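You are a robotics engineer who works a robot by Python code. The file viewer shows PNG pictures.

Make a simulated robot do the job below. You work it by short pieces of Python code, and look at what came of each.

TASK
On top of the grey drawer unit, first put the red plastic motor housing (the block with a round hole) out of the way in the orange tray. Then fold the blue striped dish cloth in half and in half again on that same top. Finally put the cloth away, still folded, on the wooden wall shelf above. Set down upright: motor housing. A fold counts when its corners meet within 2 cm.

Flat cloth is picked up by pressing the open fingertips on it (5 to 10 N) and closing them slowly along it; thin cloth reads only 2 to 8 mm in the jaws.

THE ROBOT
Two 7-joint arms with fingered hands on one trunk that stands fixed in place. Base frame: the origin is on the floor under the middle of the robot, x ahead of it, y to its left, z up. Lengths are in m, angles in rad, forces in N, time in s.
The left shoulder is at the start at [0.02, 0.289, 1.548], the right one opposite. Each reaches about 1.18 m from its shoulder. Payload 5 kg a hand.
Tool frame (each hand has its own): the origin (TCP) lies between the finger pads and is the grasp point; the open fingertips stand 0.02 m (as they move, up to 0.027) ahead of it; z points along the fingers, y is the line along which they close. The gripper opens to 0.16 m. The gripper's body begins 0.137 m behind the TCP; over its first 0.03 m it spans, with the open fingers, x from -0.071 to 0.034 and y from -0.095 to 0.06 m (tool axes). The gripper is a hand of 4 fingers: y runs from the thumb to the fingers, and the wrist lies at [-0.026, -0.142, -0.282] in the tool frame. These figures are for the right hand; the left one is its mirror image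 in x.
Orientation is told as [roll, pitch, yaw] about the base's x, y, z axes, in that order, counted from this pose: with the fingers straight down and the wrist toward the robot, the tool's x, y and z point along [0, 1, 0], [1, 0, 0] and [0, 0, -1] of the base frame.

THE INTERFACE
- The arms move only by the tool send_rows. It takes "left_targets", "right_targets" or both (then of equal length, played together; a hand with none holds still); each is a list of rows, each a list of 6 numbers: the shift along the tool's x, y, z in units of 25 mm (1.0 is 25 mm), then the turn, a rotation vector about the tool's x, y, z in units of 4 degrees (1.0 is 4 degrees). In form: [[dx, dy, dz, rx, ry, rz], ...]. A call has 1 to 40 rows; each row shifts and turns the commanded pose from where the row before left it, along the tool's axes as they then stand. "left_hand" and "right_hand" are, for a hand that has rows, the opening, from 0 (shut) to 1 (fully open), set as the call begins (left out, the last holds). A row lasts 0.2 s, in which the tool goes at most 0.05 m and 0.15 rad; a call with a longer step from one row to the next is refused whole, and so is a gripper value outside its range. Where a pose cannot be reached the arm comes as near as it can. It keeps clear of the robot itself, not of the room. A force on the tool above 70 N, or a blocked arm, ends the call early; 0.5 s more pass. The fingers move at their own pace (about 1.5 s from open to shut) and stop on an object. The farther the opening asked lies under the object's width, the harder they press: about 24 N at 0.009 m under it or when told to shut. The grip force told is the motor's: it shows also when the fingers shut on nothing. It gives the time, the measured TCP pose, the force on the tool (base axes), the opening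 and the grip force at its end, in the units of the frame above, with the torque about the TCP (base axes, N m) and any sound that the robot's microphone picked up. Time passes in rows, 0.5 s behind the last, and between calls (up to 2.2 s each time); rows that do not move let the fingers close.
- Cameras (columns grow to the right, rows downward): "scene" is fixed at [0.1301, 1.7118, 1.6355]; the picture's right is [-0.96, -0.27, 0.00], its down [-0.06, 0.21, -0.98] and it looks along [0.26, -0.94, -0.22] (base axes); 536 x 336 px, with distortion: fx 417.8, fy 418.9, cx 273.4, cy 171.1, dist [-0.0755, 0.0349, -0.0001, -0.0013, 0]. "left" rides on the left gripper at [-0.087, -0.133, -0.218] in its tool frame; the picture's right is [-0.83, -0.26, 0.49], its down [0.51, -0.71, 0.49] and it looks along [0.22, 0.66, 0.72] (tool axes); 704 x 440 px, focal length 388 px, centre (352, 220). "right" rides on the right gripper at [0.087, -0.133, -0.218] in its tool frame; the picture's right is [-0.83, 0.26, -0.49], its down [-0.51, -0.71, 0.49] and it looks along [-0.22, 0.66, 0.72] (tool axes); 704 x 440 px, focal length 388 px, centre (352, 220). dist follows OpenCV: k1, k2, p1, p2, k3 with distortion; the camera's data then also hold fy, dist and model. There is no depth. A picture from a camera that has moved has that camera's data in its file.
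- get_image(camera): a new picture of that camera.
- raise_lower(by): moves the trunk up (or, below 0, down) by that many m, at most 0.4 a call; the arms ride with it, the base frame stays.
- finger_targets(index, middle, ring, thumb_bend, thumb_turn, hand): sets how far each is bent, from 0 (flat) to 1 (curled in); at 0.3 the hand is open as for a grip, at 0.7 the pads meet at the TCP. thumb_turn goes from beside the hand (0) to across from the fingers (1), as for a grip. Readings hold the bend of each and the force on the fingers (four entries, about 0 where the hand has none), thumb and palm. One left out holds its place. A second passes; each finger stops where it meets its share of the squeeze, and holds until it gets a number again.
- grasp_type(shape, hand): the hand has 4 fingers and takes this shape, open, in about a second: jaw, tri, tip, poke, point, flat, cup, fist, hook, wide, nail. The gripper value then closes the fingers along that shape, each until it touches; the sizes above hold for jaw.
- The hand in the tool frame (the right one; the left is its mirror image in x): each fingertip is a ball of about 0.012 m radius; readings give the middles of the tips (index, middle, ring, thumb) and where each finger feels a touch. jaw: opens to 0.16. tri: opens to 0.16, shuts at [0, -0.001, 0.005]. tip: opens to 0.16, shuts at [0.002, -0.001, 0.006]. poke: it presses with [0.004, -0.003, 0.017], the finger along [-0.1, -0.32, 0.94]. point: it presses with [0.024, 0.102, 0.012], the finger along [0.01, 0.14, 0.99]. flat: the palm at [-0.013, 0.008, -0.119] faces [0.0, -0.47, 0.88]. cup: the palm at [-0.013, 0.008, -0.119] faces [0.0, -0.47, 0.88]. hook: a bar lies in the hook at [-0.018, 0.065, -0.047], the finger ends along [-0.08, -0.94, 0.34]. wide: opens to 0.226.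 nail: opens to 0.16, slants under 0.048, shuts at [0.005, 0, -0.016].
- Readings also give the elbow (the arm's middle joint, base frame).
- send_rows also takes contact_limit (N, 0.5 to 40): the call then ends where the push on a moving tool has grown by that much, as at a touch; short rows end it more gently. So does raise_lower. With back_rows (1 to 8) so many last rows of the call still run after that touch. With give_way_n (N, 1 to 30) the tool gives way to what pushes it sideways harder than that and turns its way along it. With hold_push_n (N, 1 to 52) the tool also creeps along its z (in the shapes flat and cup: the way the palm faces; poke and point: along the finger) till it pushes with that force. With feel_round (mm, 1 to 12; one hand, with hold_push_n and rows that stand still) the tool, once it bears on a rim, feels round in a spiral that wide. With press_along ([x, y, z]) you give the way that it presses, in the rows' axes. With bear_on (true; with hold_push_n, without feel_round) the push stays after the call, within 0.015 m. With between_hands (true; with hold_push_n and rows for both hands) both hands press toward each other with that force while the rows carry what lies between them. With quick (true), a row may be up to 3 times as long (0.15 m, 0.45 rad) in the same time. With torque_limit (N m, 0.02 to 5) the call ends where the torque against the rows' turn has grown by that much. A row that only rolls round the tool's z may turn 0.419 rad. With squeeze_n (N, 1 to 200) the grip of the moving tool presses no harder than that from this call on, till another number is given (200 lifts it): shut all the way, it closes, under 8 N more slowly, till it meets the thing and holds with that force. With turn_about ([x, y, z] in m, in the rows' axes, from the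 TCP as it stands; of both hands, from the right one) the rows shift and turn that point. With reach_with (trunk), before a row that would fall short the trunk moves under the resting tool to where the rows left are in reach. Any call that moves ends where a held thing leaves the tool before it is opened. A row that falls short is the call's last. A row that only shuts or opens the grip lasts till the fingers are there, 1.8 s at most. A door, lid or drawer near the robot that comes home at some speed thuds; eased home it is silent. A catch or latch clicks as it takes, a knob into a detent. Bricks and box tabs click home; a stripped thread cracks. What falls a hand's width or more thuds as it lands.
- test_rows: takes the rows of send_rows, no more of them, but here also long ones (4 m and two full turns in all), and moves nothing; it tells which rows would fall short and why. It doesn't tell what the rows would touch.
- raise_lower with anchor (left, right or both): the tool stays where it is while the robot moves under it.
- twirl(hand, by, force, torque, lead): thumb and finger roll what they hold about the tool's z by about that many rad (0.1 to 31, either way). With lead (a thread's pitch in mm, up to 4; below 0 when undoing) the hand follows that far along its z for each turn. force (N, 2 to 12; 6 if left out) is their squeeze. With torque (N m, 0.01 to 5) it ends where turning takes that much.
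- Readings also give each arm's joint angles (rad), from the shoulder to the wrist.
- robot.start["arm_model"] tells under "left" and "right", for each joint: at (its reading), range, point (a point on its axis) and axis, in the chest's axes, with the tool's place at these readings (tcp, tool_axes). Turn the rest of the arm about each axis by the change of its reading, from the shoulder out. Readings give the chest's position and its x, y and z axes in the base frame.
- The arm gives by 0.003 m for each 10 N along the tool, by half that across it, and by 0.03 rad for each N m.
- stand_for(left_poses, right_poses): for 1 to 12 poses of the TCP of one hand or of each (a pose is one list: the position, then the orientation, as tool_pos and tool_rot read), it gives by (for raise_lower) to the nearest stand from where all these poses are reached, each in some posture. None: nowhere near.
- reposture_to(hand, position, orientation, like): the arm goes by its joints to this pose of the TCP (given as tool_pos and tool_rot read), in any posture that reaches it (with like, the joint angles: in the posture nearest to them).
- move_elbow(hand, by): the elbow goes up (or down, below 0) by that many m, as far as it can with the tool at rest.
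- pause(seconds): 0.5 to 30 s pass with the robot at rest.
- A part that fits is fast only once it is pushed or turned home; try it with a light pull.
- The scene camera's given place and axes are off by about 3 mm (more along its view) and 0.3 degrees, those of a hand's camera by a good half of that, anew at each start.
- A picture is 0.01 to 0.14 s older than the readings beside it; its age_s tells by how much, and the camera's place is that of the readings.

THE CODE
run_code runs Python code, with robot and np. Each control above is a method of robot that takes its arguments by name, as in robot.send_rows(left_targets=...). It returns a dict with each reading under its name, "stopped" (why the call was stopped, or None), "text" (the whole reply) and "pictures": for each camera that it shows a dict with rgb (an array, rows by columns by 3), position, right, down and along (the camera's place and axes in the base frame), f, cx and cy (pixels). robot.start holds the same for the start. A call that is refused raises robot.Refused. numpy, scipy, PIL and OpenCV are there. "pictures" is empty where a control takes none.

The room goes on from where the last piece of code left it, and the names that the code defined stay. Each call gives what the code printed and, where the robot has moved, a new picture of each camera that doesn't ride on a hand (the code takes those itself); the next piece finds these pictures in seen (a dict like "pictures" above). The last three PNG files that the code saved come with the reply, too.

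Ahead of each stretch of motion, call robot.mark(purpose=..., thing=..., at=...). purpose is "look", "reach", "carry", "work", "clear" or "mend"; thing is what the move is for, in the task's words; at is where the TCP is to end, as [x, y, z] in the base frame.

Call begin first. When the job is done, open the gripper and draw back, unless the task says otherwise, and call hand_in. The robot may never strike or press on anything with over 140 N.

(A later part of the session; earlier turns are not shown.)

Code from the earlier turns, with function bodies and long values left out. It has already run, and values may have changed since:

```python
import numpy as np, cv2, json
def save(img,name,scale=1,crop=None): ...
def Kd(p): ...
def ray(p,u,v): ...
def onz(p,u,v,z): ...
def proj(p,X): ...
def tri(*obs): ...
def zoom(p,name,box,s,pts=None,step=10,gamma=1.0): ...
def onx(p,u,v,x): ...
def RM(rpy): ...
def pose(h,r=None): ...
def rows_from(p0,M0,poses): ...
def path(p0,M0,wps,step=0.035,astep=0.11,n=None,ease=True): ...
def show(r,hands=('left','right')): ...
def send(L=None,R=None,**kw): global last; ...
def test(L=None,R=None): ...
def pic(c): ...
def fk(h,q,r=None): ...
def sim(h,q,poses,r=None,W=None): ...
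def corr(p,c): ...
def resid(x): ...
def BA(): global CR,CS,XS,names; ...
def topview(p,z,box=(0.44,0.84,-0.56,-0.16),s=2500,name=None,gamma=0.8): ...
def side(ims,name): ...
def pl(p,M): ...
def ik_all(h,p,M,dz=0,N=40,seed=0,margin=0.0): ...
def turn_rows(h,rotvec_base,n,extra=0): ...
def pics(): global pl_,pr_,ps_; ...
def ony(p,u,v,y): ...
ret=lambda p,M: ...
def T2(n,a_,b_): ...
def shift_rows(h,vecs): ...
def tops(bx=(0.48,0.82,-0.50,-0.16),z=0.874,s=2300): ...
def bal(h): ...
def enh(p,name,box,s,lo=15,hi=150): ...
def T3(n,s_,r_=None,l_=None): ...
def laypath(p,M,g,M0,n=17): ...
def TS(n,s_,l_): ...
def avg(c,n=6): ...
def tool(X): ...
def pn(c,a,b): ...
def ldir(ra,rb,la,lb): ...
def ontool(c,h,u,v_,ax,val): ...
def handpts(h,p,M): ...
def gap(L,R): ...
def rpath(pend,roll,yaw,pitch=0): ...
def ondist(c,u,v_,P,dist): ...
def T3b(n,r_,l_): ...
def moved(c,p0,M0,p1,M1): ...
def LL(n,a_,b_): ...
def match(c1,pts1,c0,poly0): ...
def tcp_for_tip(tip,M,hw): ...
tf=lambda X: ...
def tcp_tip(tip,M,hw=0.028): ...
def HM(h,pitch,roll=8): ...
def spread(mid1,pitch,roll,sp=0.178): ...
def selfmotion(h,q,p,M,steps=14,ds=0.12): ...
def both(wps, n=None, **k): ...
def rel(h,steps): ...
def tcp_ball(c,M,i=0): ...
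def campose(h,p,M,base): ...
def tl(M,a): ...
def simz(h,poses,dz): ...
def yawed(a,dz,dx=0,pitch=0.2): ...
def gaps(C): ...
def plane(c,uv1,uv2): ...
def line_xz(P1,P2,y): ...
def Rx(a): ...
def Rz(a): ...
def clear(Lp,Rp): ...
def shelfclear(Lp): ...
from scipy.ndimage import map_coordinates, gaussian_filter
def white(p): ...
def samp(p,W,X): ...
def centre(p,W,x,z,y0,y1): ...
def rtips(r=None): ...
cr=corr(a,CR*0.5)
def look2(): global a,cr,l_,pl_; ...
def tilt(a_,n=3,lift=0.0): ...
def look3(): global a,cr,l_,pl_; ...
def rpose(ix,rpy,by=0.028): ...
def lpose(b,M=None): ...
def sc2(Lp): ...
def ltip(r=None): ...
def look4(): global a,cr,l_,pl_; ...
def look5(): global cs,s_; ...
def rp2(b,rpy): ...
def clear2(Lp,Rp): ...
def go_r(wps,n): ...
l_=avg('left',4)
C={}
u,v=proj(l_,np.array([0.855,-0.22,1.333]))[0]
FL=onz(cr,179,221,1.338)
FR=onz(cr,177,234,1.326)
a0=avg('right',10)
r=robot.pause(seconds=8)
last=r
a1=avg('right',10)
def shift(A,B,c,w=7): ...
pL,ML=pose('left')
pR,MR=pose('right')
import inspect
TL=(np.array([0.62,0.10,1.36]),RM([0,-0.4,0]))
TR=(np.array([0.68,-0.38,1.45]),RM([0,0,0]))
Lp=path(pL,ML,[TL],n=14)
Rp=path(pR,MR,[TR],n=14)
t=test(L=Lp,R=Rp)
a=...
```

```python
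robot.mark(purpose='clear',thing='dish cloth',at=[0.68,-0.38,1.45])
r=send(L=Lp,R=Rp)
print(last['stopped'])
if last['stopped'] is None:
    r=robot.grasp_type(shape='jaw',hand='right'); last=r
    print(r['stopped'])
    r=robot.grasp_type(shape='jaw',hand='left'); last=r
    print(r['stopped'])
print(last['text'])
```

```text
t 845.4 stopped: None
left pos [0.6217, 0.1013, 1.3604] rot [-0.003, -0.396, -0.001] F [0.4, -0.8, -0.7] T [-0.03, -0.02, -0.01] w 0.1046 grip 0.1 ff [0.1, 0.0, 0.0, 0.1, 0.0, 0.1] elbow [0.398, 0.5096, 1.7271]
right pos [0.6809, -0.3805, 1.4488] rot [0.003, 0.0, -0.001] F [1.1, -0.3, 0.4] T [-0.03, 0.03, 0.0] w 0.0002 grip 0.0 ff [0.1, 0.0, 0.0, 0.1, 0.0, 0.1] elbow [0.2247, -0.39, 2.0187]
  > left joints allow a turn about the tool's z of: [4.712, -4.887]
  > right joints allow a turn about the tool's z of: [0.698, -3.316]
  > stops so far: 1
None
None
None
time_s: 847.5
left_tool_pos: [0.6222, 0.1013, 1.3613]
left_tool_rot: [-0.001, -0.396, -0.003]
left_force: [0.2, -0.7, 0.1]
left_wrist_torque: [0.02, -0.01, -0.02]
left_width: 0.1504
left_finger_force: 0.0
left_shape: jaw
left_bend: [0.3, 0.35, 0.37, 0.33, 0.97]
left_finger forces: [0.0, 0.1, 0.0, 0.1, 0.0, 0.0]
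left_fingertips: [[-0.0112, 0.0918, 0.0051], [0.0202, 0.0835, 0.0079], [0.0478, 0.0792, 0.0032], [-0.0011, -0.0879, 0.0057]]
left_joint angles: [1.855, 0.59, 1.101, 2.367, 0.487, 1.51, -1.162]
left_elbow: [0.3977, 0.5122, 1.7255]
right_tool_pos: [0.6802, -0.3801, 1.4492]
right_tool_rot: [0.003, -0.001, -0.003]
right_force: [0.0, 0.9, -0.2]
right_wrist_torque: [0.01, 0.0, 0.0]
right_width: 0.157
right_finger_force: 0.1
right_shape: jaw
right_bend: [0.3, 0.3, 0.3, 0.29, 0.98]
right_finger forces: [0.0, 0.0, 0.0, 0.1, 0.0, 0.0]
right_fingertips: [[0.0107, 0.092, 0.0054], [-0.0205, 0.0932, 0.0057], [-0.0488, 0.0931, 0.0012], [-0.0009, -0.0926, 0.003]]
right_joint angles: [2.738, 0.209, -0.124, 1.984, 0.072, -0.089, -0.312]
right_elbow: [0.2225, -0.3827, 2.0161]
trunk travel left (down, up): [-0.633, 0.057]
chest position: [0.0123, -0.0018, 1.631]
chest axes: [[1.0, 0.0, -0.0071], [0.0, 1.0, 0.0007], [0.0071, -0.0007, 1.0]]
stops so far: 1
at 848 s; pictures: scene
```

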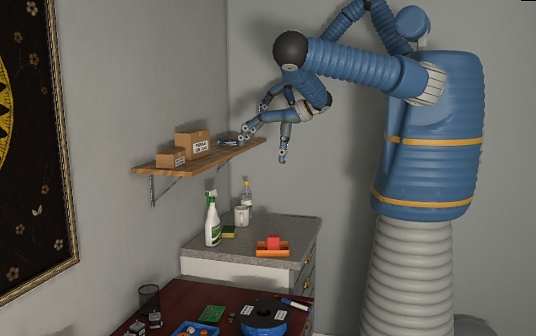

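```python
from PIL import Image
pr=robot.get_image(camera='right')['pictures']['right']['rgb']
pl=robot.get_image(camera='left')['pictures']['left']['rgb']
ps=robot.get_image(camera='scene')['pictures']['scene']['rgb']
s0=robot.start['pictures']['scene']['rgb']
Image.fromarray(np.asarray(pr,dtype=np.uint8)).resize((1408,880),Image.LANCZOS).save('fin_r.png')
Image.fromarray(np.asarray(pl,dtype=np.uint8)).resize((1408,880),Image.LANCZOS).save('fin_l.png')
box=(120,110,340,336)
a=Image.fromarray(np.asarray(s0,dtype=np.uint8)).crop(box).resize((770,791),Image.LANCZOS)
b=Image.fromarray(np.asarray(ps,dtype=np.uint8)).crop(box).resize((770,791),Image.LANCZOS)
c=Image.new('RGB',(1540,791)); c.paste(a,(0,0)); c.paste(b,(770,0)); c.save('fin_s.png')
```

```text
at 848 s; pictures: fin_r.png, fin_l.png, fin_s.png
```

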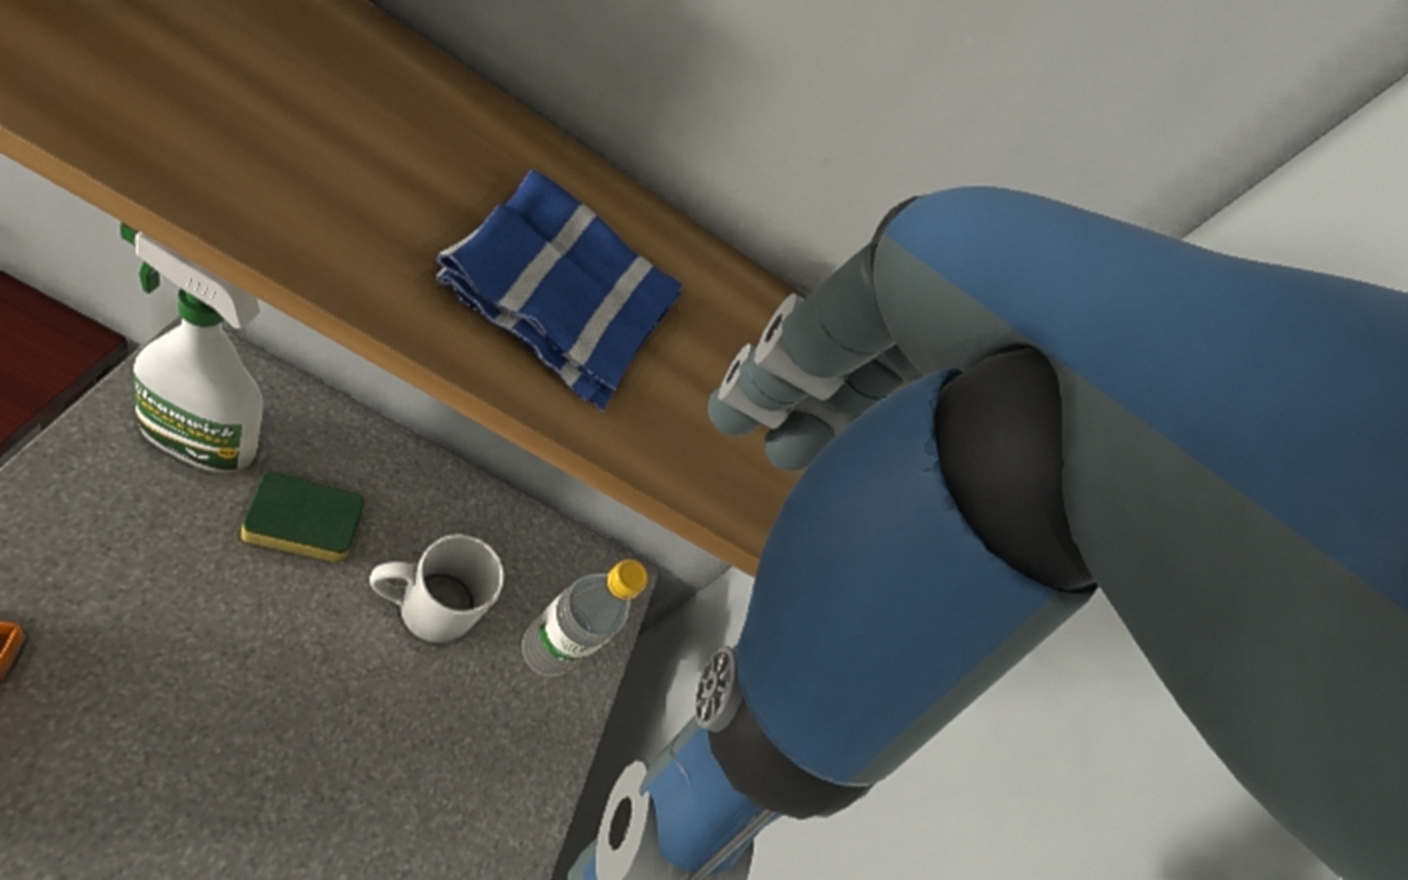

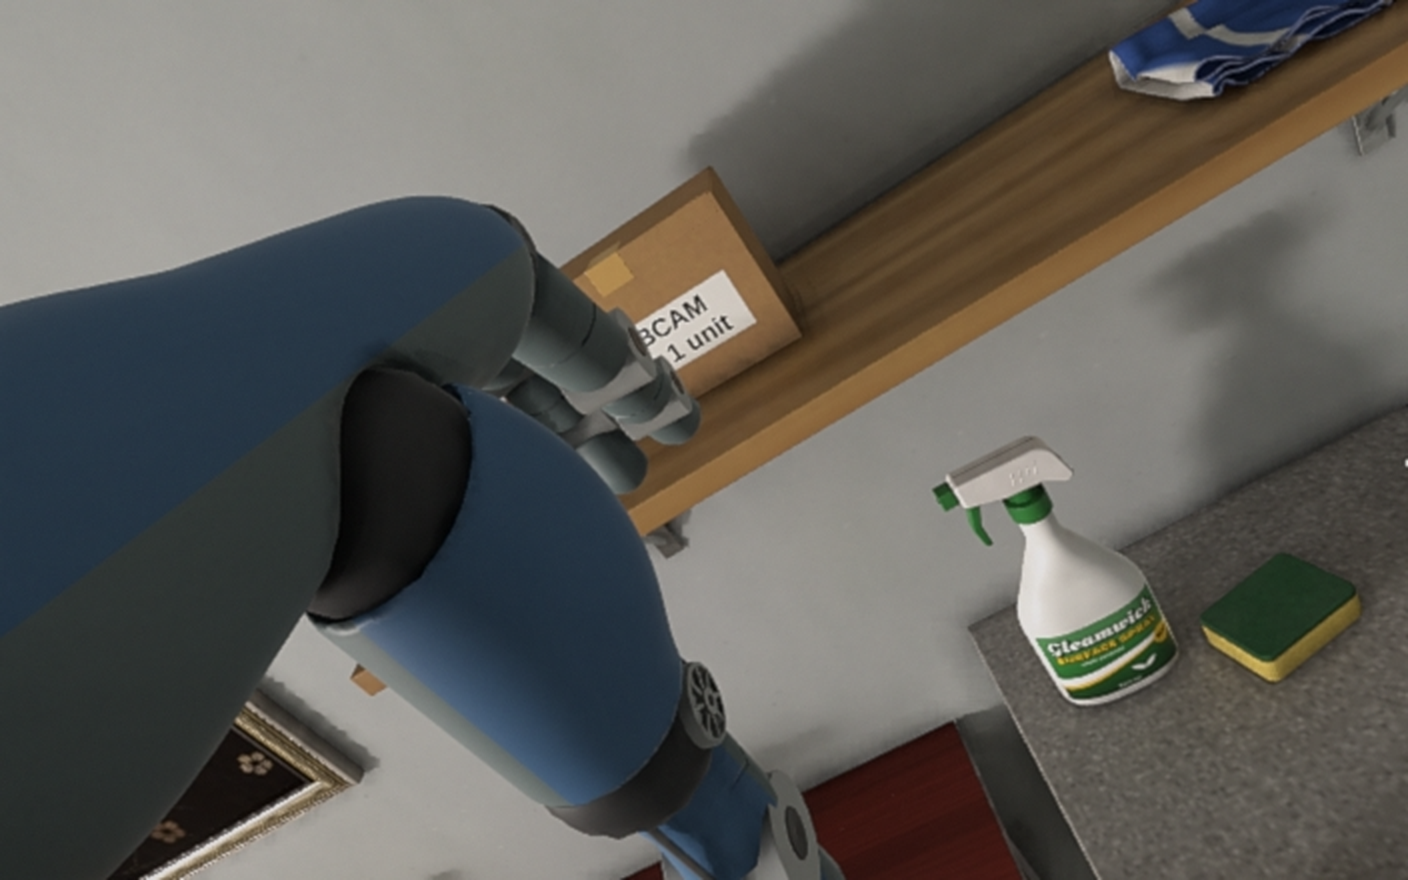

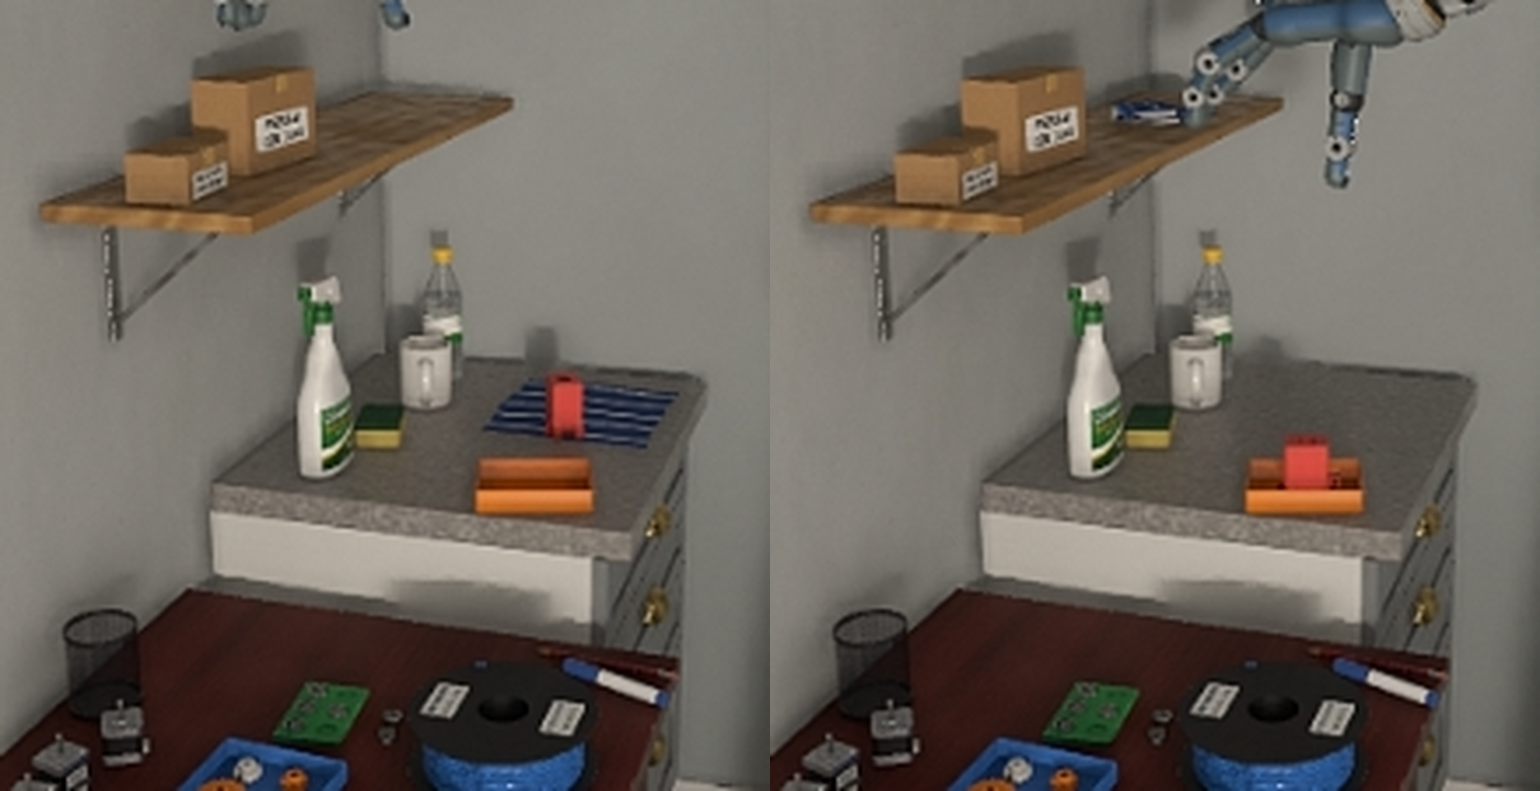

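Request:
hand_in()

```text
Handed in.
```

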